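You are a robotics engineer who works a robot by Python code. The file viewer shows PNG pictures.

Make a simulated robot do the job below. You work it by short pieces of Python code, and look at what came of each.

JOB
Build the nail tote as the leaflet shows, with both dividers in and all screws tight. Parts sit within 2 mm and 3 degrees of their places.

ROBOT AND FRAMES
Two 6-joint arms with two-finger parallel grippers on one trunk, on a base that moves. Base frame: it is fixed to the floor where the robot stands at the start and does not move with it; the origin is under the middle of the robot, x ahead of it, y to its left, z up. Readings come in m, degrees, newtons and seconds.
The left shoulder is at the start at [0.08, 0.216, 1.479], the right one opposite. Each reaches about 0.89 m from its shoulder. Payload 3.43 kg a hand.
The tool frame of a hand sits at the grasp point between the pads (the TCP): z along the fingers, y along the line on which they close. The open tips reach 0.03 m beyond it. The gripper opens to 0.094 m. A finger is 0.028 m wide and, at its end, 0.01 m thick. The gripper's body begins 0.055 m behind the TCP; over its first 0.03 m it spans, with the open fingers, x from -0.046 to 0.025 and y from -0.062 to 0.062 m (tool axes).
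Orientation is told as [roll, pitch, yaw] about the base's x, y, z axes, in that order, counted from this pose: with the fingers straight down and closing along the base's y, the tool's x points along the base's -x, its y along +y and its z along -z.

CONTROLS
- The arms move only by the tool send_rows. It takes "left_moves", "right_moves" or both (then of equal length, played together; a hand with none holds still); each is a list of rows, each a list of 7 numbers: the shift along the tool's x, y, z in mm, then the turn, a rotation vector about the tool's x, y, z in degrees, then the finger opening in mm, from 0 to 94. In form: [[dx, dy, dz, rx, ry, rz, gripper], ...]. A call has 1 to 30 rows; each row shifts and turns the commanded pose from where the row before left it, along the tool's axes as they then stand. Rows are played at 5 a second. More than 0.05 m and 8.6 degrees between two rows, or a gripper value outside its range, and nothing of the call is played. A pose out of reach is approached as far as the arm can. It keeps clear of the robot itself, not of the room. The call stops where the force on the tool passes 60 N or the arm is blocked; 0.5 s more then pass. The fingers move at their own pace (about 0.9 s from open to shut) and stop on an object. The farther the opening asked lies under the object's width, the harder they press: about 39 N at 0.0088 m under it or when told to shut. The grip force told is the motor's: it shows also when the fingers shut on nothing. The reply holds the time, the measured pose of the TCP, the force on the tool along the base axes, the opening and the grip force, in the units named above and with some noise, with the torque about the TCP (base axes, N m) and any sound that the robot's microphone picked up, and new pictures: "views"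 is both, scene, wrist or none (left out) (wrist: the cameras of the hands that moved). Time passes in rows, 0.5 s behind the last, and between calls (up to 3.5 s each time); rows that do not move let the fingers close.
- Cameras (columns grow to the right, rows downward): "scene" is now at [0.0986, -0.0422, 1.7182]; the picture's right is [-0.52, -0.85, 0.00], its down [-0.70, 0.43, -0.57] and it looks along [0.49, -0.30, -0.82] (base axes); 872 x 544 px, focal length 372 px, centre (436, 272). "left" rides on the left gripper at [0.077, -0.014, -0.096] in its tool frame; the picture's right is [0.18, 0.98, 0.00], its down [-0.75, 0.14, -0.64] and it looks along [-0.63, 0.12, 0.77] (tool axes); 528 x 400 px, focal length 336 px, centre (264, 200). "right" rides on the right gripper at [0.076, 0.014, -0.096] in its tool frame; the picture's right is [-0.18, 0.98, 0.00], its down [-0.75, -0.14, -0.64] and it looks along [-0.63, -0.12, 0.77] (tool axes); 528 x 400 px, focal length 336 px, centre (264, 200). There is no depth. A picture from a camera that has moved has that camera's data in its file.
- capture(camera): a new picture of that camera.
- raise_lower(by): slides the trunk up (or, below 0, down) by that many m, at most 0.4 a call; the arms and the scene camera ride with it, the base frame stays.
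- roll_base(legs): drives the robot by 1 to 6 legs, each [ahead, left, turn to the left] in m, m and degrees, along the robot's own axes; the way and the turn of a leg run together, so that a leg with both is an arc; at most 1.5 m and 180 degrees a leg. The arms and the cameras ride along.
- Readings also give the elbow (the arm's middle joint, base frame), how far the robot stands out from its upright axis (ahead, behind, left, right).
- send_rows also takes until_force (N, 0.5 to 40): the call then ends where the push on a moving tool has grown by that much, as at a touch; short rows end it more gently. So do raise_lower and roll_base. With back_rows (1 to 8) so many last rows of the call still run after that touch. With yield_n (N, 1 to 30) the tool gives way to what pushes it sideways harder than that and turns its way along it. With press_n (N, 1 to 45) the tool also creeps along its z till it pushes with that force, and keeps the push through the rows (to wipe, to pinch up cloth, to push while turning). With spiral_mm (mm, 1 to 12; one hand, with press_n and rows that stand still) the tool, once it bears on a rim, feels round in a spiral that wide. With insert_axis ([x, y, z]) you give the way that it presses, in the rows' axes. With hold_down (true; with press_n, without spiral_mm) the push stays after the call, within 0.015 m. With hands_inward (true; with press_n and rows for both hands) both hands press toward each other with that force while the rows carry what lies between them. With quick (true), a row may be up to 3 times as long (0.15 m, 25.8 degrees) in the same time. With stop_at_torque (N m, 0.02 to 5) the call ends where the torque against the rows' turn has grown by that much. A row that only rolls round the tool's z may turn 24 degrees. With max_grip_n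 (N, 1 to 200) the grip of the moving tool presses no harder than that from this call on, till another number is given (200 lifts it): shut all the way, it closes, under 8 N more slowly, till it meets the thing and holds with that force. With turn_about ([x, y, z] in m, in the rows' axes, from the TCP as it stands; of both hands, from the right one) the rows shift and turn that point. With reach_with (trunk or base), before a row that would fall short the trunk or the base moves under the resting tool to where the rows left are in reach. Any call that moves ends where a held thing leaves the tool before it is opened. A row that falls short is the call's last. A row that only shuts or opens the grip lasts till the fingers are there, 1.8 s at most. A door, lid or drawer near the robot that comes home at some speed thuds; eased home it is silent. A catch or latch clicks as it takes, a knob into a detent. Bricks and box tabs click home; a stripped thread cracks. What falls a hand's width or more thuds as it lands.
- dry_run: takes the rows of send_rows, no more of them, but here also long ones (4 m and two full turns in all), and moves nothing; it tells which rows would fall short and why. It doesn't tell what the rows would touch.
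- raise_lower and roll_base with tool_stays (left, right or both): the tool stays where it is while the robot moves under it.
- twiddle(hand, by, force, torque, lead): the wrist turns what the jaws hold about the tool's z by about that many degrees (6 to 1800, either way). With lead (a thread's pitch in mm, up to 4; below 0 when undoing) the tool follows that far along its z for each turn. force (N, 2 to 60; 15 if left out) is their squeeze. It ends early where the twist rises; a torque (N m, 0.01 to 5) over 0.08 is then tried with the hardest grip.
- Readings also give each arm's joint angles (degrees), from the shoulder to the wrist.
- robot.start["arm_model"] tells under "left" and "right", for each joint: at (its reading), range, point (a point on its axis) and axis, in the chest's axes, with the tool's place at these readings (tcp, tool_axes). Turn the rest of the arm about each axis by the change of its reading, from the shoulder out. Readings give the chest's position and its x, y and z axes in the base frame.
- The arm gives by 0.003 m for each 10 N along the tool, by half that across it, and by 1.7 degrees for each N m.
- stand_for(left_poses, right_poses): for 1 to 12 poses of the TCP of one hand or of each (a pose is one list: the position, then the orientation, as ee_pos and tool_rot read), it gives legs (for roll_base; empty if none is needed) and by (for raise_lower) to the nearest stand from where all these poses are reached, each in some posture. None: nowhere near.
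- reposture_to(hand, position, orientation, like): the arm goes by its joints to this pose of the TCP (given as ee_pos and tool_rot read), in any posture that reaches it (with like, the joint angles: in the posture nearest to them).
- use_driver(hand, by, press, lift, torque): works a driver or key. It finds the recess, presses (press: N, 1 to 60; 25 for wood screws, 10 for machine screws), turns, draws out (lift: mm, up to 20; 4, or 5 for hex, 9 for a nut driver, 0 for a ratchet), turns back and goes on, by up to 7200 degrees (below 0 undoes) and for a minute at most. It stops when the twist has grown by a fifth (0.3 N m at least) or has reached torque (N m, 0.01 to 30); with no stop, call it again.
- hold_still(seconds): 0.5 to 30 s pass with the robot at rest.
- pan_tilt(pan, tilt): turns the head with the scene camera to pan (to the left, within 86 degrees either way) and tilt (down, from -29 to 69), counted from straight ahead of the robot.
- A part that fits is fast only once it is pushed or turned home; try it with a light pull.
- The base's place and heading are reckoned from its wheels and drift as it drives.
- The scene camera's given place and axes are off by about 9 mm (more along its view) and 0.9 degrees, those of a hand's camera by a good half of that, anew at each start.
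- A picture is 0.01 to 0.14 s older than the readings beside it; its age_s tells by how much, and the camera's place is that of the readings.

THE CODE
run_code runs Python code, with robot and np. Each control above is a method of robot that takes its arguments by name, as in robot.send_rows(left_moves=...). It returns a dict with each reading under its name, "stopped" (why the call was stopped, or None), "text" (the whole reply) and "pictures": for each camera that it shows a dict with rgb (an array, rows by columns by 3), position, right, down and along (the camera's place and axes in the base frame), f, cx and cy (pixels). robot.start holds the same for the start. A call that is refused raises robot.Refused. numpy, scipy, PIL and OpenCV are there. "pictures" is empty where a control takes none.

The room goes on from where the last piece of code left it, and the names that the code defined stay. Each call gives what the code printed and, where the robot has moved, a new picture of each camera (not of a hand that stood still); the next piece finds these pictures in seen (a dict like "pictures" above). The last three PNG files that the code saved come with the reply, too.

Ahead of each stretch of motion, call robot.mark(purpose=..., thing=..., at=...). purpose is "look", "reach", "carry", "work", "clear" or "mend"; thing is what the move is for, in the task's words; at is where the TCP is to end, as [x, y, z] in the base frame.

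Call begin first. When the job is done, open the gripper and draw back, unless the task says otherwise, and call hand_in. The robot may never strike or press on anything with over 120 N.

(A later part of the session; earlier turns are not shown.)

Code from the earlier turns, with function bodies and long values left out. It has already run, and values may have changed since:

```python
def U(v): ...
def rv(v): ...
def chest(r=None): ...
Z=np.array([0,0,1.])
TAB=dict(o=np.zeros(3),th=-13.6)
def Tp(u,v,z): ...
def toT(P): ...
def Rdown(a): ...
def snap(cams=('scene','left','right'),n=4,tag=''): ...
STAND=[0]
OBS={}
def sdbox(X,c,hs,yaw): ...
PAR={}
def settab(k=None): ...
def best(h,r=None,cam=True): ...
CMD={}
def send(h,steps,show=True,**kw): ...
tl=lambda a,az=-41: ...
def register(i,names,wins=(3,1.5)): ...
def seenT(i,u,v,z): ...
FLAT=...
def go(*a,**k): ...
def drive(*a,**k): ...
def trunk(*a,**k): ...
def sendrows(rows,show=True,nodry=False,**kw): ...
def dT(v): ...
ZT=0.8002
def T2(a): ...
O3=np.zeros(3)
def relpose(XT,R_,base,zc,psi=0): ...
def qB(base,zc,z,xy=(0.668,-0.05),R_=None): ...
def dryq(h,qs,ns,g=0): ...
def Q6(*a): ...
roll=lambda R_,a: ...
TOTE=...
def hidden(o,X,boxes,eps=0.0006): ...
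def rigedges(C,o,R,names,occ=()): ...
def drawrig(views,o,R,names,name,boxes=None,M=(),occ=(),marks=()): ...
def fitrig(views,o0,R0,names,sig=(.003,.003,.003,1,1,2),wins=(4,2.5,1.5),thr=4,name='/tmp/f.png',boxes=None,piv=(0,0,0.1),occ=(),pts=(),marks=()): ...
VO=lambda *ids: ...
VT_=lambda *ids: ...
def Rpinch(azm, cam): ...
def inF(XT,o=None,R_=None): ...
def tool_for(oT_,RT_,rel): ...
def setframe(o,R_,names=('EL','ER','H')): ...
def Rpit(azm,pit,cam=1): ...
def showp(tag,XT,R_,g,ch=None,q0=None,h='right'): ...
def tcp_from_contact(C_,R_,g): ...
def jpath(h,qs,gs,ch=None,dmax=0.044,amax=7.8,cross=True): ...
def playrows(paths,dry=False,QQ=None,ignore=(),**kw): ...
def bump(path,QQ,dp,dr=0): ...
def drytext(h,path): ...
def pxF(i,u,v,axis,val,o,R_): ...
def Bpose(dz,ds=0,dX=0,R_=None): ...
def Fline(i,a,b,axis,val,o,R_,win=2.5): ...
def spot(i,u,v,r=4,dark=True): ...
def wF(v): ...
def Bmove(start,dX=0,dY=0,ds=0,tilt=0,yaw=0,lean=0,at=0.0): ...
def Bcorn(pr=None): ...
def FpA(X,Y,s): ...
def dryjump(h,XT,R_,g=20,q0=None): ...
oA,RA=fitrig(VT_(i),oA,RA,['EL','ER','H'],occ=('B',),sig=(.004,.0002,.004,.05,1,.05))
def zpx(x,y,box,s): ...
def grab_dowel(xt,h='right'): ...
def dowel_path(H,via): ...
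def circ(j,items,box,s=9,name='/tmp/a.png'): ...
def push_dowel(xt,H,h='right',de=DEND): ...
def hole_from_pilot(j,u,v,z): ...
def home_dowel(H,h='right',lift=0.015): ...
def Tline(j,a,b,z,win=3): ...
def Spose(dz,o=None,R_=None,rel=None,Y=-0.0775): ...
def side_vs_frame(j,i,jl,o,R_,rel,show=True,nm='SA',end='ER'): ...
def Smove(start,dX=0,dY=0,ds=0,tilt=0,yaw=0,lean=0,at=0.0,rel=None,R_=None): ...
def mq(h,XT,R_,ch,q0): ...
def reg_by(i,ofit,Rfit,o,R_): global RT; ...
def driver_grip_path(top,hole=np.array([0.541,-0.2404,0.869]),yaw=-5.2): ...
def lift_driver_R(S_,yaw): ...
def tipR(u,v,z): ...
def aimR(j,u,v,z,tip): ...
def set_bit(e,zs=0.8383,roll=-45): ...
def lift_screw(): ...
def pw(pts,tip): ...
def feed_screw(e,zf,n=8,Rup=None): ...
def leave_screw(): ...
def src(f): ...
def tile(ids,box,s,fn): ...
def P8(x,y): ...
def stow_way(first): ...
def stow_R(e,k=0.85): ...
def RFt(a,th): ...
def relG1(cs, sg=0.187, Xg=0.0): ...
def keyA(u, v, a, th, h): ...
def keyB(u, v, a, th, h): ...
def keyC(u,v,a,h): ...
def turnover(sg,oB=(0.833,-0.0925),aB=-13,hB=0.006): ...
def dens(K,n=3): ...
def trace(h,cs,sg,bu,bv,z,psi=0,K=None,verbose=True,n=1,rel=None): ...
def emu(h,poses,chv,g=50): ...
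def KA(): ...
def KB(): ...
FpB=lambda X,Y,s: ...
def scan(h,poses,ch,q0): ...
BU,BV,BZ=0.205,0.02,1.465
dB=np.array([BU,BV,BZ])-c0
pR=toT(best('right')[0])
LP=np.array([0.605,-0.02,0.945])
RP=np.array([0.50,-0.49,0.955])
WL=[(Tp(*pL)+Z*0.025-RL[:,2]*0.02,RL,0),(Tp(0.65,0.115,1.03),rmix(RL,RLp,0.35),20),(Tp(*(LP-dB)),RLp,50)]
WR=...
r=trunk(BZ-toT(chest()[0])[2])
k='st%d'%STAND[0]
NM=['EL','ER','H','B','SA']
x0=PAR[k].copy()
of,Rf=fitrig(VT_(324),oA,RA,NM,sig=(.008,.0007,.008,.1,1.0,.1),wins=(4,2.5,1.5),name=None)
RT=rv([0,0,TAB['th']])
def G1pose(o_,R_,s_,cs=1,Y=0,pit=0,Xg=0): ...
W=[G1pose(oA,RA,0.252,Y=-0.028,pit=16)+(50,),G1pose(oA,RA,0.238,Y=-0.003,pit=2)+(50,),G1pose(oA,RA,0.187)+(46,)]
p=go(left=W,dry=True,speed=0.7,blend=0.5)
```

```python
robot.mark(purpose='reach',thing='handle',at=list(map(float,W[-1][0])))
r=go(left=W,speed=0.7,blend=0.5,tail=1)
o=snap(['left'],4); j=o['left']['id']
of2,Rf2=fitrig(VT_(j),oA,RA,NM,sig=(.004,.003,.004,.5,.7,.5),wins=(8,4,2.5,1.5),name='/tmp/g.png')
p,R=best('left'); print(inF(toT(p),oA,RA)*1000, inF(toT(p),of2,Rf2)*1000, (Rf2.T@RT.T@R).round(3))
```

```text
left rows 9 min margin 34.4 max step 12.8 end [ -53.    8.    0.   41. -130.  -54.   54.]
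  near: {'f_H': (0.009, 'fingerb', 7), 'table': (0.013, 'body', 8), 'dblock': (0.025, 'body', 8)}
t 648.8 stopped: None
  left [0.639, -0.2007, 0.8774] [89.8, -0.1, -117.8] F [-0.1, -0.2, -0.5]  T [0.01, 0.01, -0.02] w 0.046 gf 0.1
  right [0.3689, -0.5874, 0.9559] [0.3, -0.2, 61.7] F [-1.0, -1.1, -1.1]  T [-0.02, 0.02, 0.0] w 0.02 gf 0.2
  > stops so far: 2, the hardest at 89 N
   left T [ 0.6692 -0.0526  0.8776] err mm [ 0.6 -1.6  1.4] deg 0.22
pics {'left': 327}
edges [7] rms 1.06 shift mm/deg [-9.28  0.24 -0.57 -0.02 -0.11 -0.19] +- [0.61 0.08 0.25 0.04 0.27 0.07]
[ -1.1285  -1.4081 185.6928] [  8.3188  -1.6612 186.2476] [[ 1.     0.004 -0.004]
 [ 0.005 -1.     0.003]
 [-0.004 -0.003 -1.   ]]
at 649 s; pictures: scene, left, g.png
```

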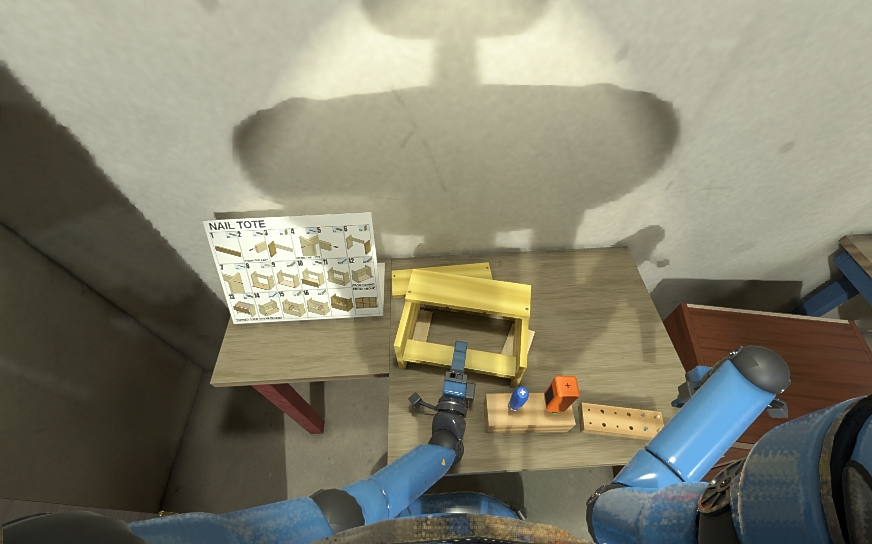

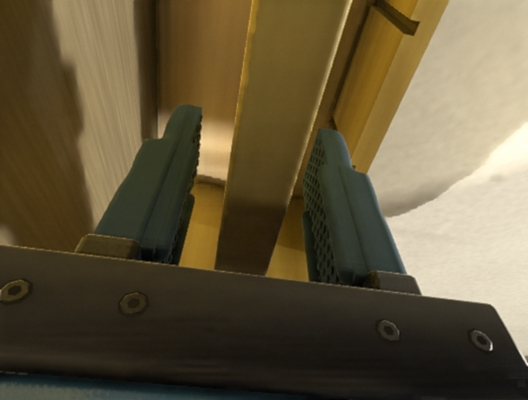

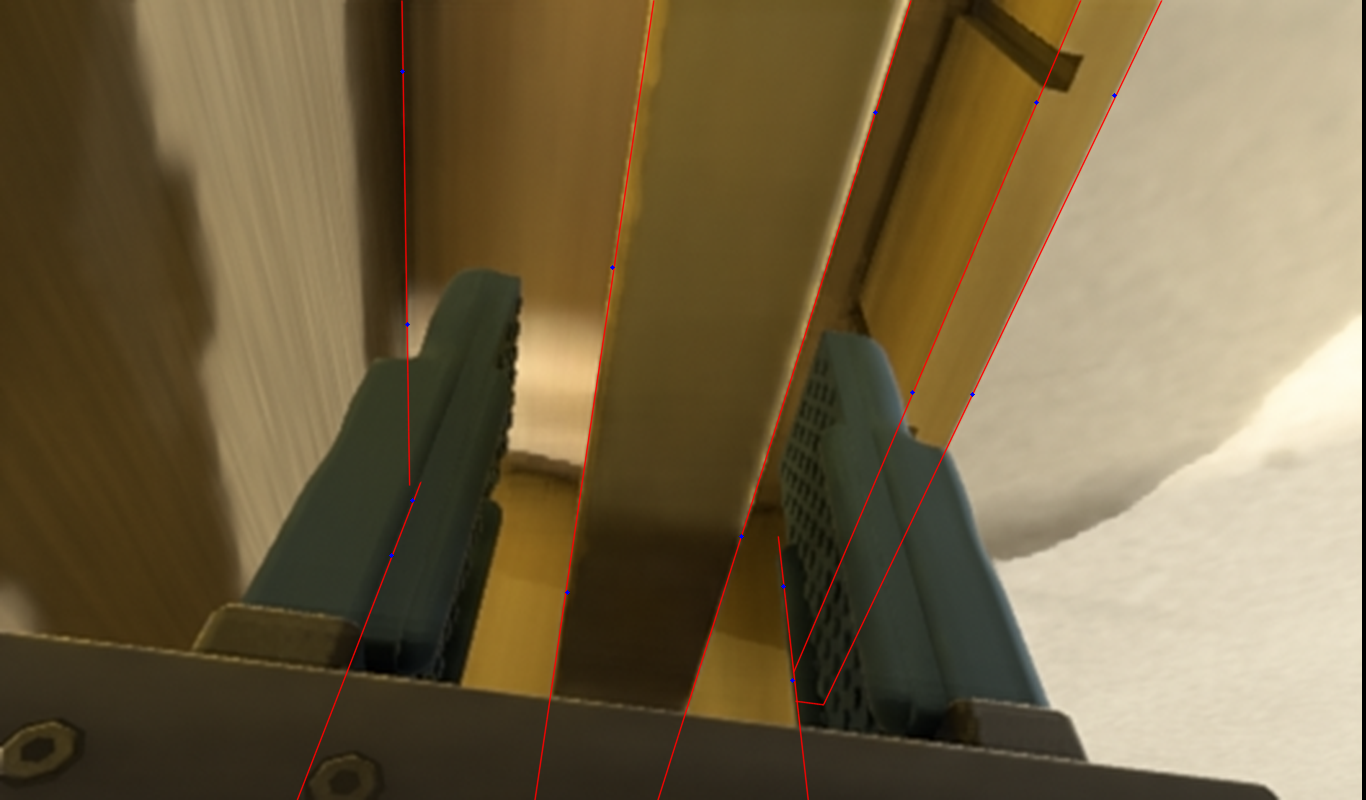

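```python
r=send('left',[(-Z*0.001,O3,30),(O3,O3,0)],max_grip_n=200)
p,R=best('left'); relL=(R.T@(Tp(*oA)-p),R.T@RT@RA); print(relL)
CMD.pop('left',None)
KAs=KA()
W=[tool_for(o_,R_,relL)+(0,) for o_,R_ in dens(KAs[:8],2)[1:]]
for n in [k_ for k_ in OBS if k_.startswith('f_')]: OBS.pop(n)
p=go(left=W,dry=True,speed=0.7,blend=0.3)
def toteT(P_,R_,rel): return toT(P_+R_@rel[0]),RT.T@R_@rel[1]
def totepts(o_,R_,names=('EL','ER','H','SA'),n=12):
    out=[]
    for nm in names:
        c,d=TOTE[nm]; V=np.array([[x,y,z] for x in (-.5,.5) for y in (-.5,.5) for z in (-.5,.5)])*d+c
        for a in range(8):
            for b in range(a+1,8):
                if bin(a^b).count('1')==1: out+= [V[a]*(1-t)+V[b]*t for t in np.linspace(0,1,n)]
    return o_+np.array(out)@R_.T
def toteclear(path,rel,names=('EL','ER','H','SA'),obs=('S2','wall','blue','orange','dblock','leaf','sblock')):
    for P_,R_,g in path:
        o_,Rr=toteT(P_,R_,rel); X=totepts(o_,Rr,names,25)
        print('pitch %.0f az %.0f low %.1f'%(np.degrees(np.arctan2(Rr[2,2],-Rr[2,1])),np.degrees(np.arctan2(Rr[1,0],Rr[0,0]))-90,(X[:,2].min()-ZT)*1000),{n:int(1000*sdbox(X,*OBS[n]).min()) for n in obs if n in OBS and sdbox(X,*OBS[n]).min()<0.05})
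toteclear(p['left'],relL)
```

```text
t 649.7 stopped: None
  left [0.6398, -0.2012, 0.8752] [89.8, -0.2, -117.9] F [-0.2, 0.7, 0.6]  T [-0.05, -0.06, 0.08] w 0.0223 gf 38.5
  right [0.3684, -0.5878, 0.9558] [0.4, -0.3, 61.6] F [-0.5, -0.7, -0.3]  T [0.0, 0.02, -0.01] w 0.02 gf 0.0
  > stops so far: 2, the hardest at 89 N
(array([0.0011, 0.0005, 0.1857]), array([[ 1.    ,  0.0019, -0.0016],
       [ 0.0019, -1.    , -0.0027],
       [-0.0016,  0.0027, -1.    ]]))
left rows 17 min margin 21.9 max step 18.7 end [-31.  58.   0.  24.  -1. -80. -68.]
  near: {'table': (0.026, 'body', 0), 'dblock': (0.021, 'body', 1)}
every row is in reach
pitch 3 az -14 low 4.9 {'S2': 22, 'dblock': 28}
pitch 9 az -13 low 3.6 {'S2': 23, 'dblock': 30}
pitch 14 az -13 low 2.9 {'S2': 24, 'dblock': 33}
pitch 20 az -13 low 2.0 {'S2': 24, 'dblock': 39}
pitch 25 az -12 low 1.6 {'S2': 24}
pitch 31 az -12 low 1.7 {'S2': 24}
pitch 36 az -12 low 1.4 {'S2': 21}
pitch 42 az -12 low 1.4 {'S2': 18}
pitch 47 az -11 low 1.7 {'S2': 15}
pitch 53 az -11 low 1.9 {'S2': 12}
pitch 58 az -11 low 2.5 {'S2': 9, 'wall': 43}
pitch 64 az -12 low 5.0 {'S2': 8, 'wall': 38}
pitch 69 az -11 low 8.6 {'S2': 8, 'wall': 35}
pitch 75 az -11 low 15.0 {'S2': 13, 'wall': 41}
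pitch 80 az -11 low 22.4 {'S2': 18}
pitch 86 az -10 low 30.2 {'S2': 22}
pitch 88 az -9 low 34.0 {'S2': 22}
at 650 s; pictures: scene, left
```

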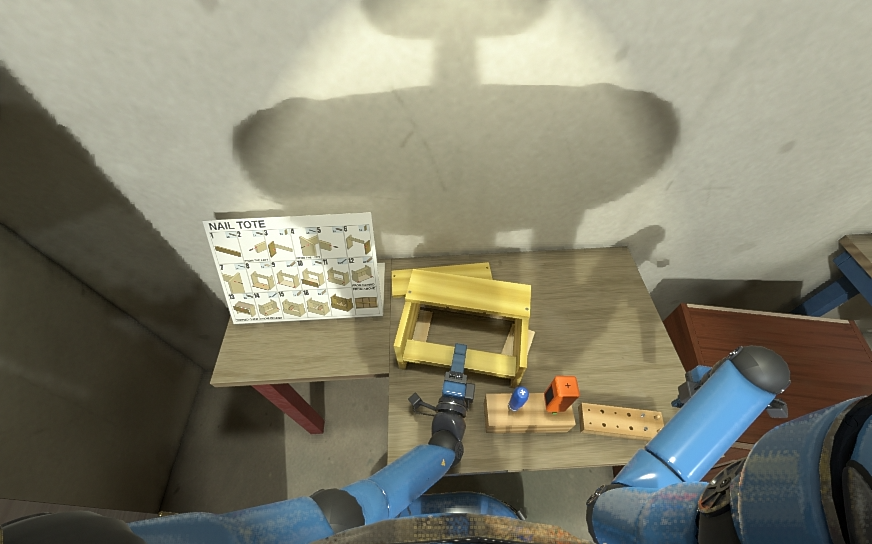

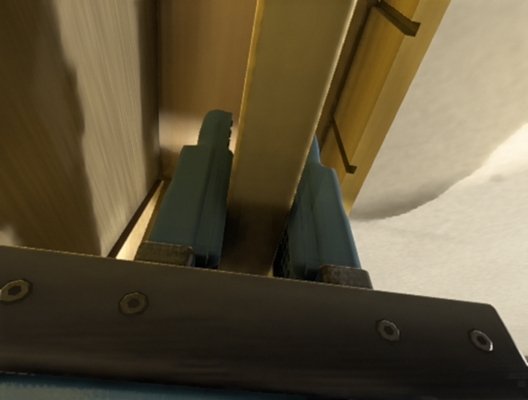

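```python
robot.mark(purpose='carry',thing='tote',at=list(map(float,W[-1][0])))
r=go(left=W,speed=0.7,blend=0.3,tail=1); print(r.get('heard'))
o=snap(['scene','left','right'],4); i=o['scene']['id']
o1,R1=toteT(*best('left'),relL)
of,Rf=fitrig(VT_(i),o1,R1,['EL','ER','H','SA'],sig=(.003,.003,.003,2,2,2),piv=(0,0,0.186),wins=(7,4,2.5,1.5),name='/tmp/f.png',boxes=[(360,200,600,420)])
```

```text
left rows 17 min margin 21.9 max step 18.7 end [-31.  58.   0.  24.  -1. -80. -68.]
  near: {'table': (0.026, 'body', 0), 'dblock': (0.021, 'body', 1)}
t 653.6 stopped: None
  left [0.7946, -0.2752, 1.0206] [1.9, 0.0, -112.5] F [-0.8, -0.2, -9.8]  T [0.04, 0.16, -0.01] w 0.0223 gf 39.1
  right [0.3692, -0.5879, 0.955] [0.4, -0.3, 61.6] F [-1.4, -0.2, 0.1]  T [-0.01, 0.0, 0.0] w 0.02 gf 0.1
  > stops so far: 2, the hardest at 89 N
   left T [ 0.838  -0.0877  1.0208] err mm [-1.1  1.8 -1.4] deg 0.10
None
pics {'scene': 328, 'left': 329, 'right': 330}
edges [12] rms 0.45 shift mm/deg [-0.98 -0.88 -0.14 -2.09  0.81  0.1 ] +- [0.35 0.93 1.41 0.25 0.21 0.3 ]
at 654 s; pictures: scene, left, f.png
```

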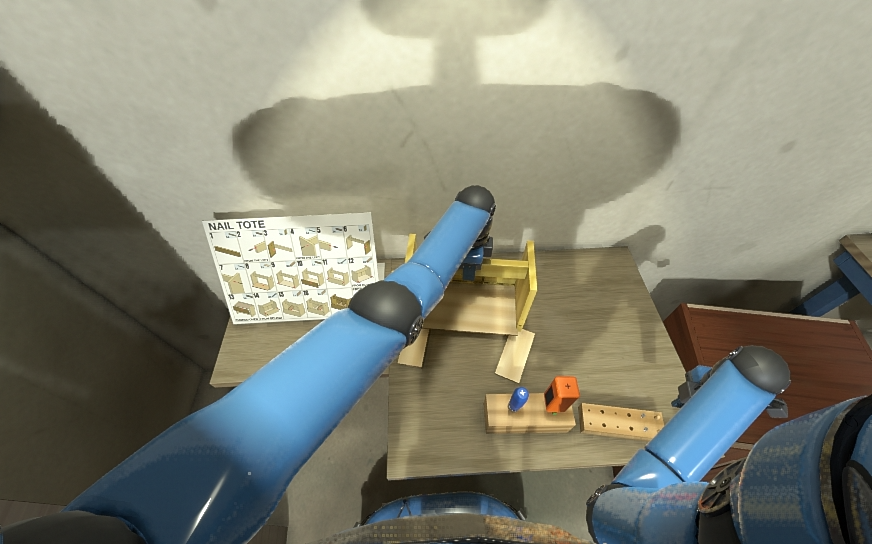

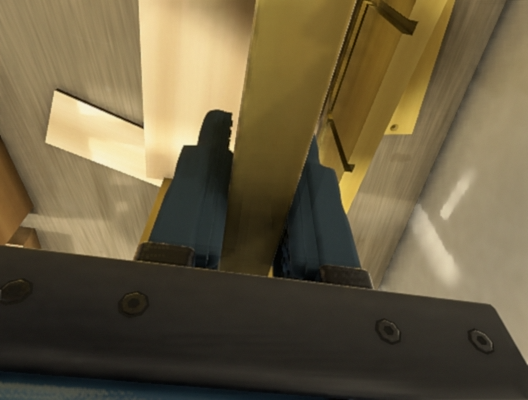

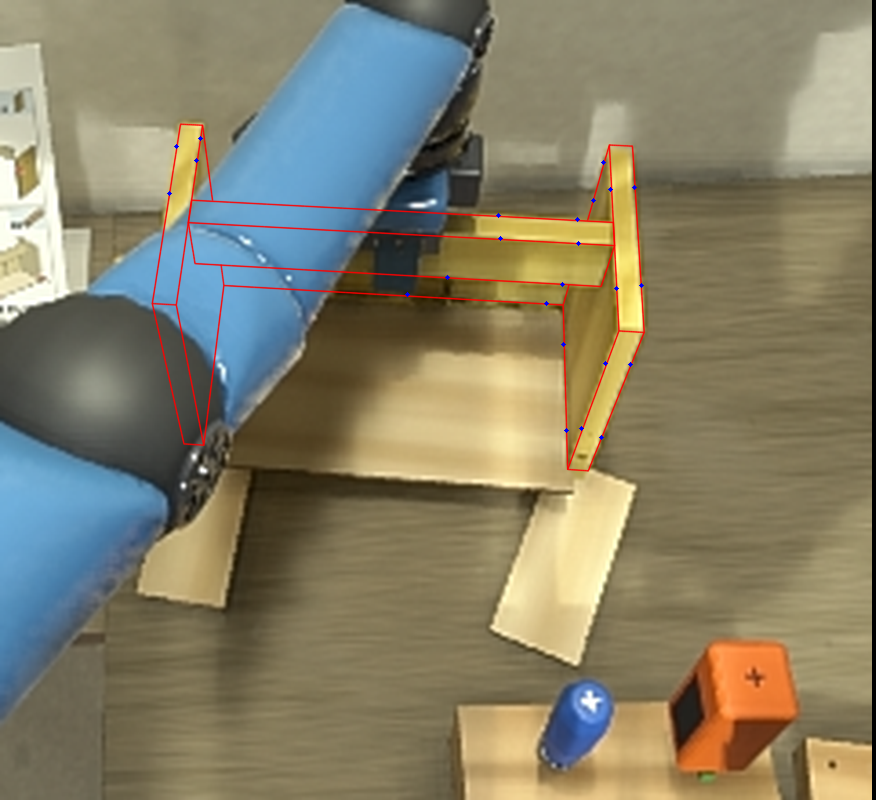

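```python
print(DsR,DsL, PAR['Dtmp'])
bx=(360,200,600,420); s_=872/240
def zp(x,y): return zpx(x,y,bx,800/220)
for nm,(x,y) in dict(Rn1=(490,628),Rn2=(579,662),Rf2=(636,485),Ln1=(139,592),Ln2=(225,605),Lm=(250,470)).items(): print(nm,seenT(328,*zp(x,y),0.8062).round(4))
def dcorners(D):
    a=np.radians(D[2]); f=np.array([np.cos(a),np.sin(a)]); l=np.array([-f[1],f[0]]); return np.array([np.array(D[:2])+f*x+l*y for x in (-0.075,0.075) for y in (0.032,-0.032)])
print(dcorners(DsR),dcorners(DsL))
for x,y in ((300,472),(560,491)):
    P_=seenT(328,*zp(x,y),(of+Rf@[0,0.09,0.018])[2]); print(inF(P_,of,Rf)*1000)
print(of,Rf)
```

```text
Traceback (most recent call last):
  File "code350", line 1, in <module>
    print(DsR,DsL, PAR['Dtmp'])
          ^^^
NameError: name 'DsR' is not defined
at 654 s; pictures: none, as the robot has not moved
```

```python
DsR=np.array(PAR['DsR']) if 'DsR' in PAR else np.array([0.7116,-0.2078,-28.2]); DsL=np.array(PAR['DsL']) if 'DsL' in PAR else np.array([0.7823,0.0538,-14.6]); print(DsR,DsL,FLAT)
bx=(360,200,600,420)
def zp(x,y): return zpx(x,y,bx,800/220)
for nm,(x,y) in dict(Rn1=(490,628),Rn2=(579,662),Rf2=(636,485),Ln1=(139,592),Ln2=(225,605),Lm=(250,470)).items(): print(nm,seenT(328,*zp(x,y),0.8062).round(4))
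def dcorners(D):
    a=np.radians(D[2]); f=np.array([np.cos(a),np.sin(a)]); l=np.array([-f[1],f[0]]); return np.array([np.array(D[:2])+f*x+l*y for x in (-0.075,0.075) for y in (0.032,-0.032)])
print(dcorners(DsR),dcorners(DsL))
for x,y in ((300,472),(560,491)):
    P_=seenT(328,*zp(x,y),(of+Rf@[0,0.09,0.018])[2]); print(inF(P_,of,Rf)*1000)
print(of,Rf)
```

```text
[  0.7116  -0.2078 -28.2292] [  0.7823   0.0538 -14.5982] {'S1': array([[0.7857, 0.1183],
       [0.6962, 0.1274],
       [0.7265, 0.4259],
       [0.816 , 0.4168]]), 'S2': array([[ 1.0046, -0.1807],
       [ 0.9146, -0.183 ],
       [ 0.907 ,  0.1169],
       [ 0.997 ,  0.1192]]), 'D2': array([[ 0.6765, -0.3602],
       [ 0.6125, -0.3588],
       [ 0.6157, -0.2088],
       [ 0.6797, -0.2102]]), 'D1': array([[ 0.4936, -0.2235],
       [ 0.4296, -0.2221],
       [ 0.4328, -0.0721],
       [ 0.4968, -0.0735]]), 'stand': array([[ 0.584 , -0.104 ],
       [ 0.5698, -0.2935],
       [ 0.496 , -0.288 ],
       [ 0.5102, -0.0985]]), 'End1': array([[ 0.8496, -0.3988],
       [ 0.8882, -0.5333],
       [ 0.6864, -0.5912],
       [ 0.6478, -0.4567]]), 'B': array([[ 0.8693, -0.4199],
       [ 0.863 , -0.5698],
       [ 0.5833, -0.5581],
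       [ 0.5896, -0.4082]])}
Rn1 [ 0.6566 -0.143   0.8062]
Rn2 [ 0.6281 -0.2005  0.8062]
Rf2 [ 0.7587 -0.2696  0.8062]
Ln1 [0.7013 0.1038 0.8062]
Ln2 [0.687  0.0425 0.8062]
Lm [0.7927 0.0189 0.8062]
[[ 0.6606 -0.1441]
 [ 0.6304 -0.2005]
 [ 0.7928 -0.215 ]
 [ 0.7625 -0.2714]] [[0.7178 0.1036]
 [0.7016 0.0417]
 [0.8629 0.0658]
 [0.8468 0.0039]]
[60.8464 93.7708 19.0455]
[-125.9533   93.8386   16.6761]
[ 0.8516 -0.0924  0.8355] [[ 0.1552 -0.9855 -0.0691]
 [ 0.9878  0.154   0.0237]
 [-0.0127 -0.072   0.9973]]
at 654 s; pictures: none, as the robot has not moved
```

```python
PAR['DsR']=np.array([0.7085,-0.2068,-28.0]); PAR['DsL']=np.array([0.767,0.0567,-12.8])
oB0=np.array([0.830,-0.093]); aB=-12.5
fB=np.array([np.cos(np.radians(aB)),np.sin(np.radians(aB))]); cU=oB0-fB*0.072; print(cU)
K=[]
for t in np.linspace(0,1,10)[1:]:
    c=np.array([0.84,-0.088])*(1-t)+np.array([0.785,-0.083])*t
    K.append(keyC(c[0],c[1],-9+(aB+180+9)*t,0.035-0.012*t*t))
K.append(keyC(*cU,aB+180,0.013))
W=[tool_for(o_,R_,relL)+(0,) for o_,R_ in K]
p=go(left=W,dry=True,speed=0.9,blend=0.5)
toteclear(p['left'],relL)
```

```text
[ 0.7597 -0.0774]
left rows 26 min margin 17.4 max step 7.4 end [-34.  37.   0.  61.  -0. -98. 111.]
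every row is in reach
pitch 88 az -5 low 34.0 {'S2': 22}
pitch 89 az 2 low 34.2 {'S2': 21}
pitch 90 az 9 low 34.7 {'S2': 20}
pitch 90 az 16 low 34.7 {'S2': 19}
pitch 90 az 24 low 34.6 {'S2': 19}
pitch 90 az 31 low 34.4 {'S2': 19}
pitch 90 az 38 low 34.1 {'S2': 19}
pitch 90 az 45 low 33.8 {'S2': 18}
pitch 90 az 52 low 33.5 {'S2': 18}
pitch 90 az 59 low 33.2 {'S2': 18}
pitch 90 az 67 low 32.8 {'S2': 17}
pitch 90 az 74 low 32.3 {'S2': 17}
pitch 90 az 81 low 31.8 {'S2': 16}
pitch 90 az 88 low 31.4 {'S2': 16}
pitch 90 az -265 low 30.8 {'S2': 15}
pitch 90 az -258 low 30.2 {'S2': 15}
pitch 90 az -250 low 29.6 {'S2': 14}
pitch 90 az -243 low 28.9 {'S2': 13, 'dblock': 49}
pitch 90 az -236 low 28.2 {'S2': 13, 'dblock': 39}
pitch 90 az -229 low 27.4 {'S2': 12, 'dblock': 40}
pitch 90 az -222 low 26.6 {'S2': 11, 'dblock': 45}
pitch 90 az -215 low 25.8 {'S2': 10}
pitch 90 az -207 low 24.9 {'S2': 9}
pitch 90 az -200 low 24.0 {'S2': 9}
pitch 90 az -193 low 19.8 {'S2': 29}
pitch 90 az -192 low 13.0 {'S2': 48}
at 654 s; pictures: scene
```

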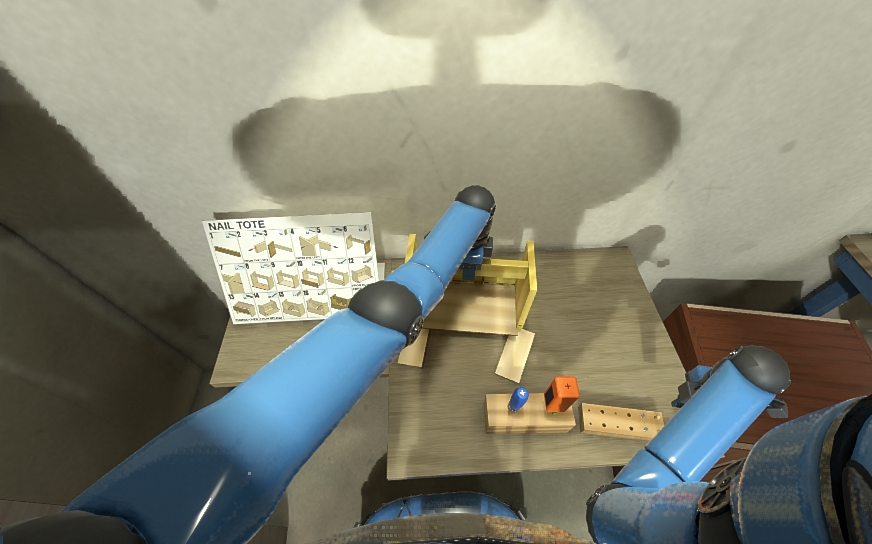

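```python
K=[]
for t in np.linspace(0,1,10)[1:]:
    c=np.array([0.84,-0.088])*(1-t)+np.array([0.778,-0.082])*t
    K.append(keyC(c[0],c[1],-9+(aB+180+9)*t,0.036-0.006*t*t))
K.append(keyC(*cU,aB+180,0.014))
W=[tool_for(o_,R_,relL)+(0,) for o_,R_ in K]
robot.mark(purpose='carry',thing='tote',at=list(map(float,W[-1][0]-Z*0.008)))
r=go(left=W,speed=0.9,blend=0.5)
r=send('left',[(-Z*0.003,O3,0)]*4,until_force=9)
p,R=best('left'); o1,R1=toteT(p,R,relL); print(o1,(o1[2]-ZT)*1000,R1.round(3))
o=snap(['scene','left'],4); i=o['scene']['id']
of,Rf=fitrig(VT_(i),o1,R1,['EL','ER','H','SA'],sig=(.003,.003,.002,1.5,1,1.5),piv=(0,0,0.186),wins=(7,4,2.5,1.5),name='/tmp/f.png',boxes=[(360,200,600,420)]); print(of,Rf.round(3))
```

```text
left rows 26 min margin 17.3 max step 7.4 end [-34.  37.   0.  61.  -0. -98. 111.]
t 659.3 stopped: None
  left [0.7214, -0.2452, 1.0] [-0.4, -0.3, 63.5] F [0.8, -0.1, -9.4]  T [-0.02, -0.12, 0.0] w 0.0219 gf 39.0
  right [0.3688, -0.5875, 0.9553] [0.4, -0.3, 61.6] F [0.1, 0.8, -0.5]  T [0.0, -0.05, -0.01] w 0.02 gf 0.0
  > stops so far: 2, the hardest at 89 N
   left T [ 0.76   -0.0765  1.0001] err mm [0.2 0.1 0.3] deg 0.61
t 660.8 stopped: stopped in row 4 (left hand): the force on the tool changed by as much as was asked; the commanded pose now lies on the row's line, as far along as the tool got
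  left [0.7233, -0.2456, 0.9912] [0.0, -0.1, 63.8] F [0.2, 1.1, -8.5]  T [-0.03, -0.08, 0.0] w 0.0219 gf 39.2
  right [0.3691, -0.5878, 0.9549] [0.4, -0.3, 61.6] F [0.4, 0.3, -0.1]  T [0.02, -0.02, -0.01] w 0.02 gf 0.1
  > stops so far: 2, the hardest at 89 N
  > stopped in row 4 (left hand): the force on the tool changed by as much as was asked; the commanded pose now lies on the row's line, as far along as the tool got
[ 0.7595 -0.0765  0.8059] 5.693249372937137 [[-0.22   0.976  0.004]
 [-0.976 -0.22   0.   ]
 [ 0.001 -0.004  1.   ]]
pics {'scene': 331, 'left': 332}
edges [14] rms 0.38 shift mm/deg [-0.58  0.32  0.13  0.56 -0.44 -0.1 ] +- [0.26 0.69 1.08 0.26 0.22 0.19]
[ 0.7614 -0.0778  0.806 ] [[-0.222  0.975 -0.004]
 [-0.975 -0.222  0.01 ]
 [ 0.009  0.006  1.   ]]
at 661 s; pictures: scene, left, f.png
```

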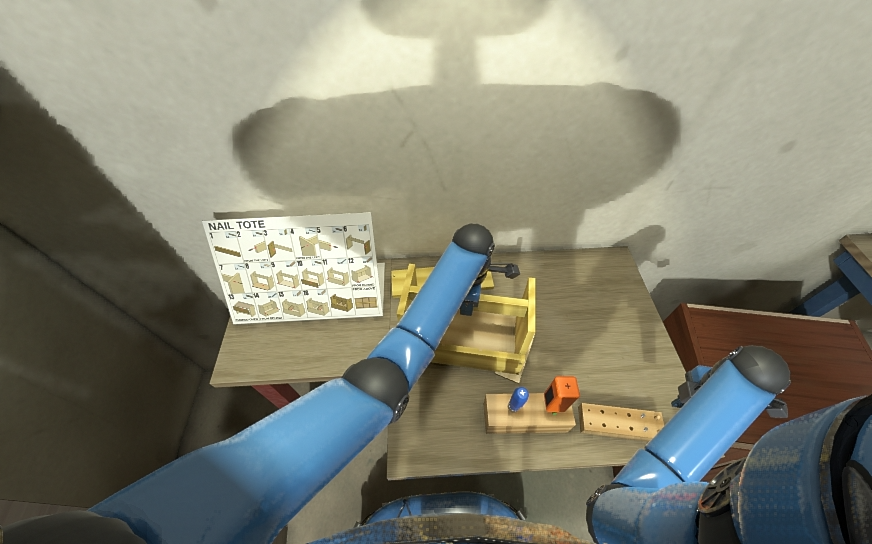

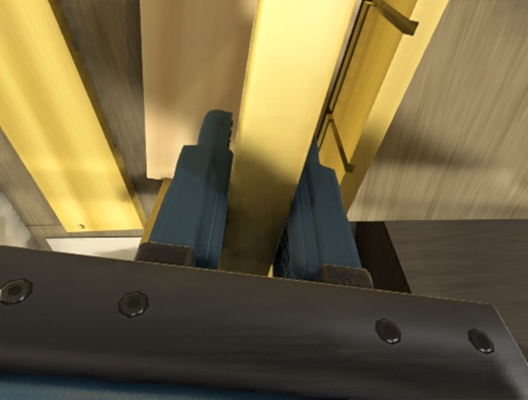

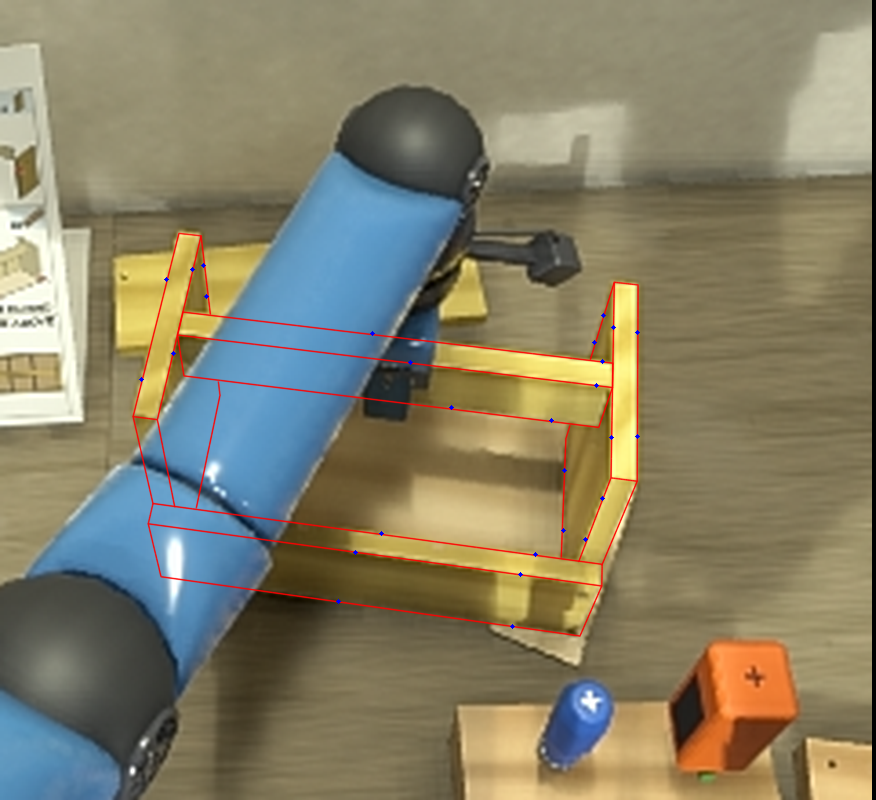

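```python
p,R=best('left')
robot.mark(purpose='reach',thing='handle',at=list(map(float,p)))
rows=[[0,0,0.5,0,0,0,48],[0,0,-36,0,0,0,48],[0,0,-34,0,0,5,48]]+[[0,0,0,0,0,170/8,48]]*8+[[0,0,32,0,0,5,48],[0,0,37,0,0,0,46],[0,0,0,0,0,0,46]]
r=sendrows({'left':rows})
o=snap(['scene','left'],4); i=o['scene']['id']; j=o['left']['id']
oU=np.array([0.7605,-0.0772,ZT+0.006]); RU=RFt(aB+180-0.2,90)
of,Rf=fitrig(VT_(i),oU,RU,['EL','ER','H','SA'],sig=(.003,.003,.0005,.1,.1,1.5),wins=(5,2.5,1.5),name='/tmp/f.png',boxes=[(360,200,600,420)]); print(of,Rf.round(3))
p,R=best('left'); print(inF(toT(p),of,Rf)*1000,(Rf.T@RT.T@R).round(3))
```

```text
t 664.6 stopped: None
  left [0.7222, -0.2465, 0.9949] [0.2, 0.0, -115.8] F [0.2, 0.0, 0.5]  T [0.01, 0.0, 0.02] w 0.0457 gf 0.1
  right [0.3679, -0.5865, 0.9549] [0.4, -0.3, 61.6] F [-0.3, -0.2, 0.7]  T [-0.01, 0.0, -0.03] w 0.02 gf 0.0
  > stops so far: 2, the hardest at 89 N
pics {'scene': 333, 'left': 334}
edges [14] rms 0.47 shift mm/deg [-1.05  0.48 -0.04  0.03 -0.05  0.03] +- [0.26 0.39 0.46 0.09 0.09 0.18]
[ 0.7612 -0.0764  0.8062] [[-0.219  0.976 -0.   ]
 [-0.976 -0.219  0.001]
 [ 0.001  0.001  1.   ]]
[  1.5572  -0.1558 188.1432] [[-1.    -0.008 -0.001]
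 [-0.008  1.     0.004]
 [ 0.001  0.004 -1.   ]]
at 665 s; pictures: scene, left, f.png
```

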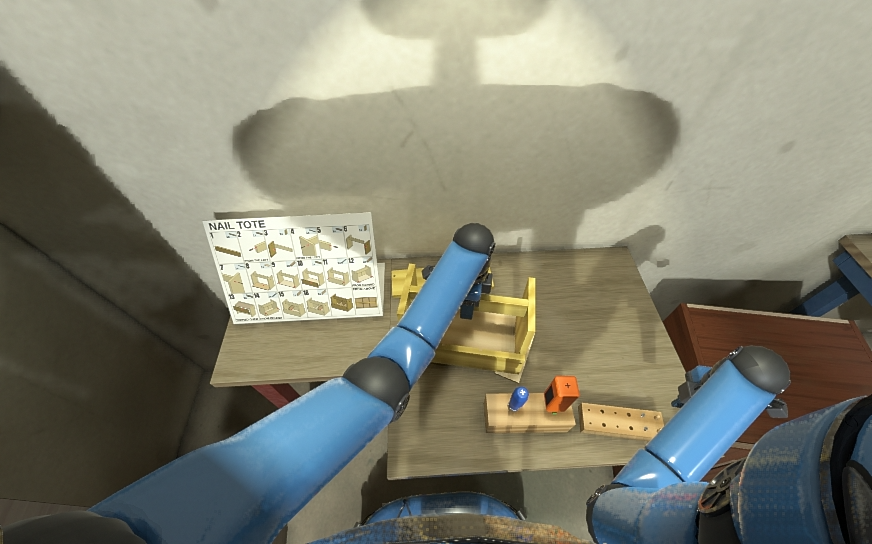

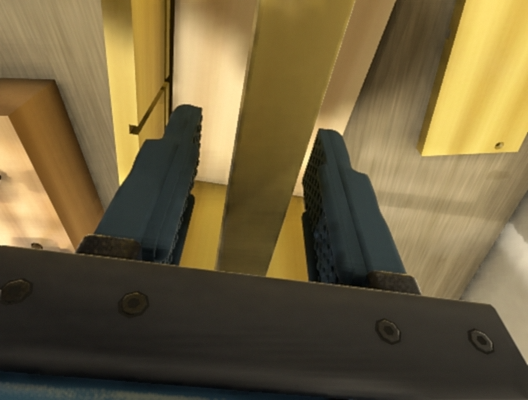

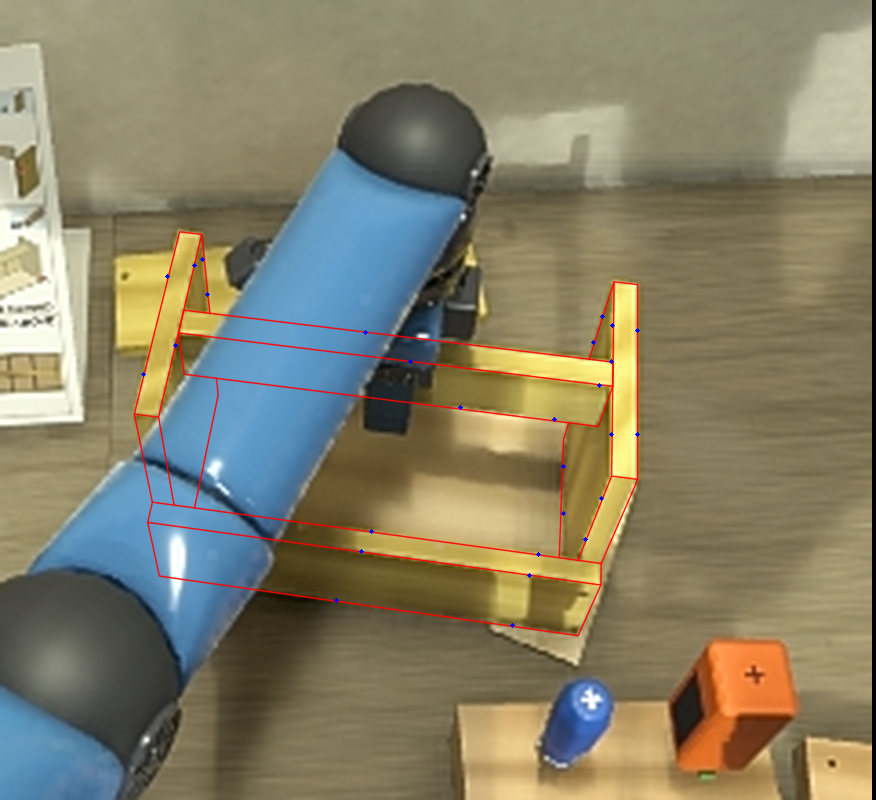

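```python
r=send('left',[(-Z*0.002,O3,30),(O3,O3,0)])
p,R=best('left'); oU=np.array([0.7612,-0.0764,ZT+0.006]); relL=(R.T@(Tp(*oU)-p),R.T@RT@RU); print(relL); CMD.pop('left',None)
K=[keyB(*(oB0+fB*du),aB+180,th,h) for th,du,h in ((91,-0.150,0.018),(98,-0.098,0.025),(106,-0.042,0.021),(114,0.004,0.013),(122,0.007,0.005),(135,0.003,0.003),(150,0,0.002),(162,0,0.002),(171,0,0.004),(179,0,0.0065))]
W=[tool_for(o_,R_,relL)+(0,) for o_,R_ in K]
W=[tool_for(o_,R_,relL)+(0,) for o_,R_ in dens(K,2)]
p=go(left=W,dry=True,speed=0.65,blend=0.3)
toteclear(p['left'],relL)
```

```text
t 665.5 stopped: None
  left [0.7225, -0.2455, 0.992] [0.1, 0.0, -115.9] F [-0.2, -0.2, 0.4]  T [-0.03, 0.06, -0.06] w 0.022 gf 39.2
  right [0.3679, -0.5867, 0.9548] [0.4, -0.3, 61.6] F [0.0, 0.2, 0.2]  T [0.02, -0.01, 0.02] w 0.02 gf 0.0
  > stops so far: 2, the hardest at 89 N
(array([0.0007, 0.0005, 0.1851]), array([[-1.    , -0.0068,  0.0008],
       [-0.0068,  1.    ,  0.0007],
       [-0.0008,  0.0007, -1.    ]]))
left rows 18 min margin 18.5 max step 16.8 end [ -56.    3.    0.   54. -119.  -52.   44.]
  near: {'dblock': (0.018, 'body', 17)}
every row is in reach
pitch 92 az -193 low 18.0 {'S2': 34}
pitch 97 az -192 low 23.7 {'S2': 28}
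pitch 103 az -192 low 22.5 {'S2': 32}
pitch 108 az -192 low 18.9 {'S2': 27}
pitch 113 az -192 low 13.6 {'S2': 18, 'wall': 45}
pitch 119 az -192 low 8.3 {'S2': 14, 'wall': 44}
pitch 124 az -193 low 4.4 {'S2': 14}
pitch 129 az -192 low 3.4 {'S2': 17}
pitch 134 az -193 low 2.8 {'S2': 21}
pitch 140 az -193 low 2.0 {'S2': 25}
pitch 145 az -192 low 1.6 {'S2': 29}
pitch 150 az -192 low 1.7 {'S2': 33}
pitch 155 az -192 low 1.5 {'S2': 36, 'dblock': 48}
pitch 161 az -192 low 1.8 {'S2': 39, 'orange': 47, 'dblock': 31}
pitch 166 az -193 low 2.6 {'S2': 41, 'blue': 46, 'orange': 43, 'dblock': 21}
pitch 171 az -192 low 4.0 {'S2': 43, 'blue': 41, 'orange': 41, 'dblock': 16}
pitch 177 az -193 low 5.6 {'S2': 45, 'blue': 38, 'orange': 38, 'dblock': 12}
pitch 179 az -193 low 6.5 {'S2': 45, 'blue': 37, 'orange': 37, 'dblock': 11}
at 666 s; pictures: scene, left
```

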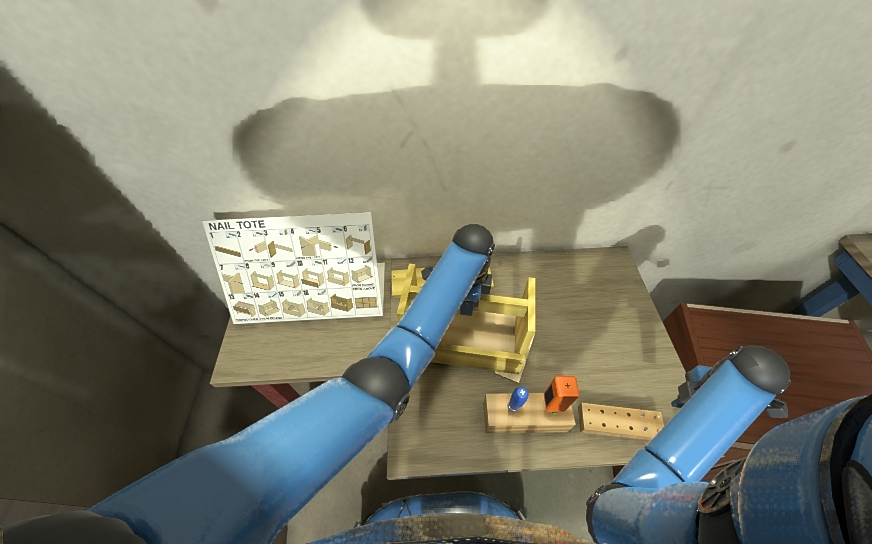

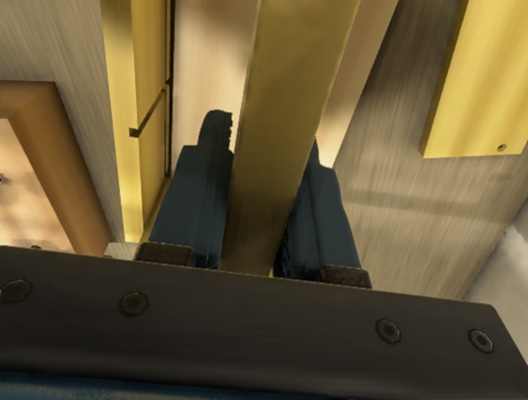

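```python
robot.mark(purpose='carry',thing='tote',at=list(map(float,W[-1][0])))
W1=[tool_for(o_,R_,relL)+(0,) for o_,R_ in dens(K[:7],2)]
r=go(left=W1,speed=0.65,blend=0.3,tail=1); print(r.get('heard'))
o=snap(['scene','left'],4); i=o['scene']['id']
o1,R1=toteT(*best('left'),relL)
of,Rf=fitrig(VT_(i),o1,R1,['EL','ER','H','SA','B'],sig=(.003,.003,.003,2,2,2),piv=(0,0,0.186),wins=(7,4,2.5,1.5),name='/tmp/f.png',boxes=[(360,200,600,420)])
print(of+Rf@[0,-0.085,0], of+Rf@[0.15,-0.085,0], of+Rf@[-0.15,-0.085,0])
```

```text
left rows 13 min margin 18.4 max step 8.1 end [-46.   2.   0.  88. -44. -44. -37.]
t 669.3 stopped: None
  left [0.6792, -0.2256, 0.9662] [60.0, -0.2, -116.1] F [-0.2, -1.3, -5.5]  T [0.3, 0.18, -0.01] w 0.022 gf 39.0
  right [0.3683, -0.587, 0.9545] [0.4, -0.3, 61.6] F [0.6, 0.0, 0.2]  T [-0.03, -0.01, 0.0] w 0.02 gf 0.1
  > stops so far: 2, the hardest at 89 N
   left T [ 0.7137 -0.0677  0.9666] err mm [-0.6  0.7 -1.2] deg 0.30
None
pics {'scene': 335, 'left': 336}
edges [16] rms 0.56 shift mm/deg [-0.65  0.48 -0.61 -0.62  0.25  0.53] +- [0.25 0.63 0.96 0.21 0.25 0.18]
[ 0.8283 -0.0911  0.7997] [ 0.7968 -0.2377  0.7999] [0.8599 0.0556 0.7996]
at 669 s; pictures: scene, left, f.png
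```

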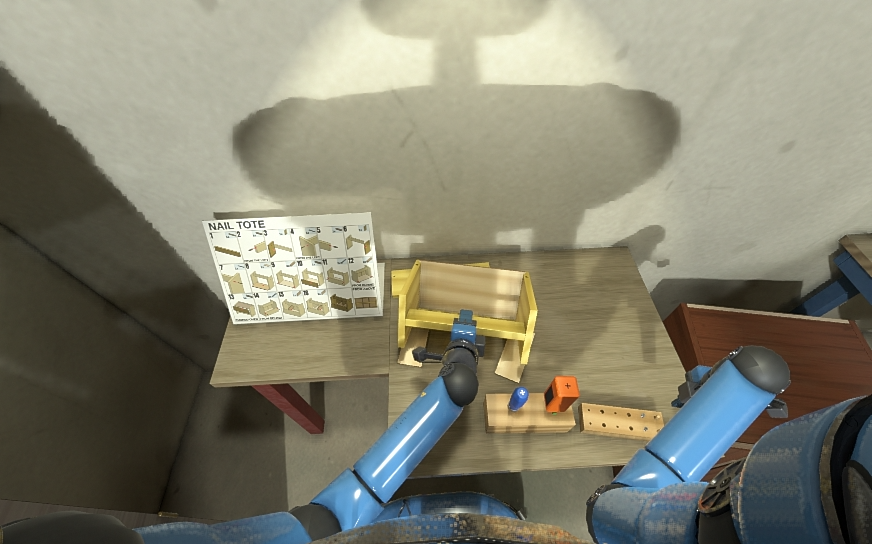

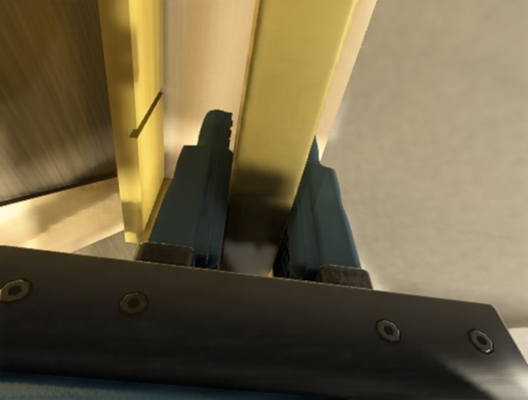

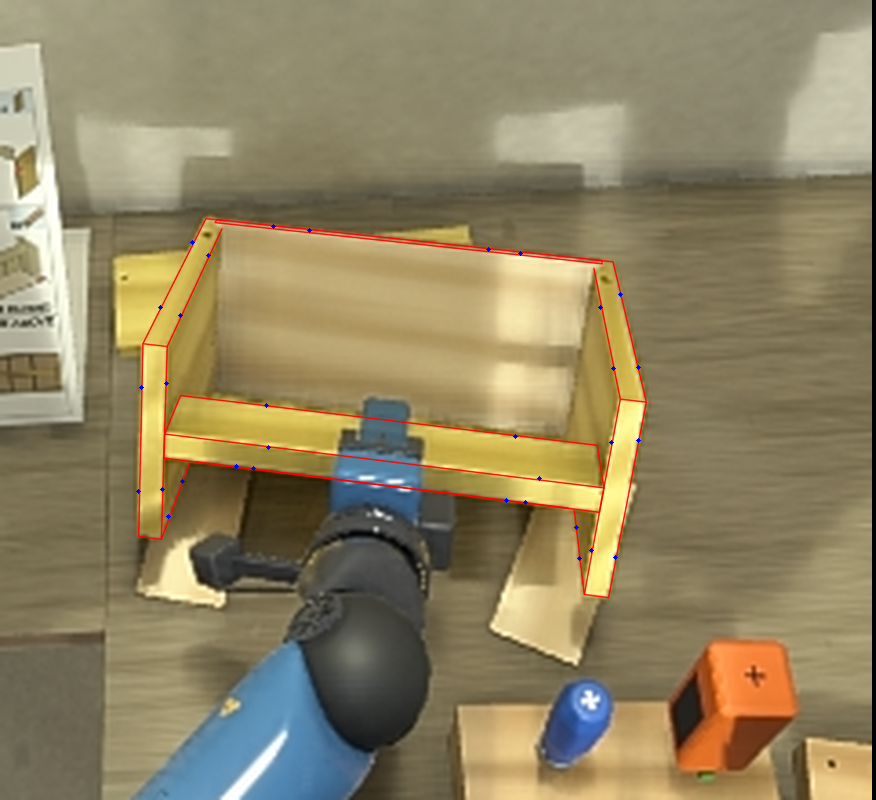

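```python
K2=[keyB(*(oB0+fB*du),aB+180,th,h) for th,du,h in ((150,0,0.002),(162,0.001,0.002),(171,0.002,0.004),(179.6,0.002,0.006))]
W2=[tool_for(o_,R_,relL)+(0,) for o_,R_ in dens(K2,2)[1:]]
r=go(left=W2,speed=0.55,blend=0.3,tail=2); print(r.get('heard'))
o=snap(['scene','left'],4); i=o['scene']['id']
o1,R1=toteT(*best('left'),relL); print(o1,R1.round(4))
oB_,RB_=keyB(*(oB0+fB*0.002),aB+180,180,0.006)
of,Rf=fitrig(VT_(i),oB_,RB_,['EL','ER','H','SA','B'],sig=(.003,.001,.003,.7,1.5,.3),piv=(0,-0.085,0.05),wins=(5,2.5,1.5),name='/tmp/f.png',boxes=[(370,240,570,420)])
print(of,Rf.round(4))
```

```text
left rows 8 min margin 43.1 max step 13.5 end [ -56.    4.    0.   51. -121.  -53.   46.]
  near: {'dblock': (0.017, 'body', 5), 'table': (0.029, 'body', 7)}
t 671.4 stopped: None
  left [0.6209, -0.1973, 0.8913] [90.0, -0.1, -115.7] F [0.5, 1.0, -3.2] [1.06, 1.12, -3.48] T [0.12, -0.14, 0.21] w 0.022 gf 39.1
  right [0.3683, -0.5865, 0.9548] [0.4, -0.3, 61.6] F [0.8, -0.9, 0.3] [-0.11, 0.18, 0.15] T [-0.02, -0.03, -0.04] w 0.02 gf 0.0
  > stops so far: 2, the hardest at 89 N
   left T [ 0.6508 -0.0532  0.8916] err mm [-0.6  1.3 -0.3] deg 0.60
None
pics {'scene': 337, 'left': 338}
[ 0.8319 -0.0912  0.8921] [[-0.2095 -0.0003 -0.9778]
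 [-0.9778 -0.0043  0.2095]
 [-0.0043  1.      0.0006]]
edges [17] rms 0.71 shift mm/deg [-2.36  0.77 -0.58 -0.17  0.71  0.09] +- [0.45 0.74 0.77 0.33 0.16 0.18]
[ 0.8334 -0.0906  0.8918] [[-0.2043  0.0032 -0.9789]
 [-0.9789  0.0008  0.2043]
 [ 0.0015  1.      0.003 ]]
at 671 s; pictures: scene, left, f.png
```

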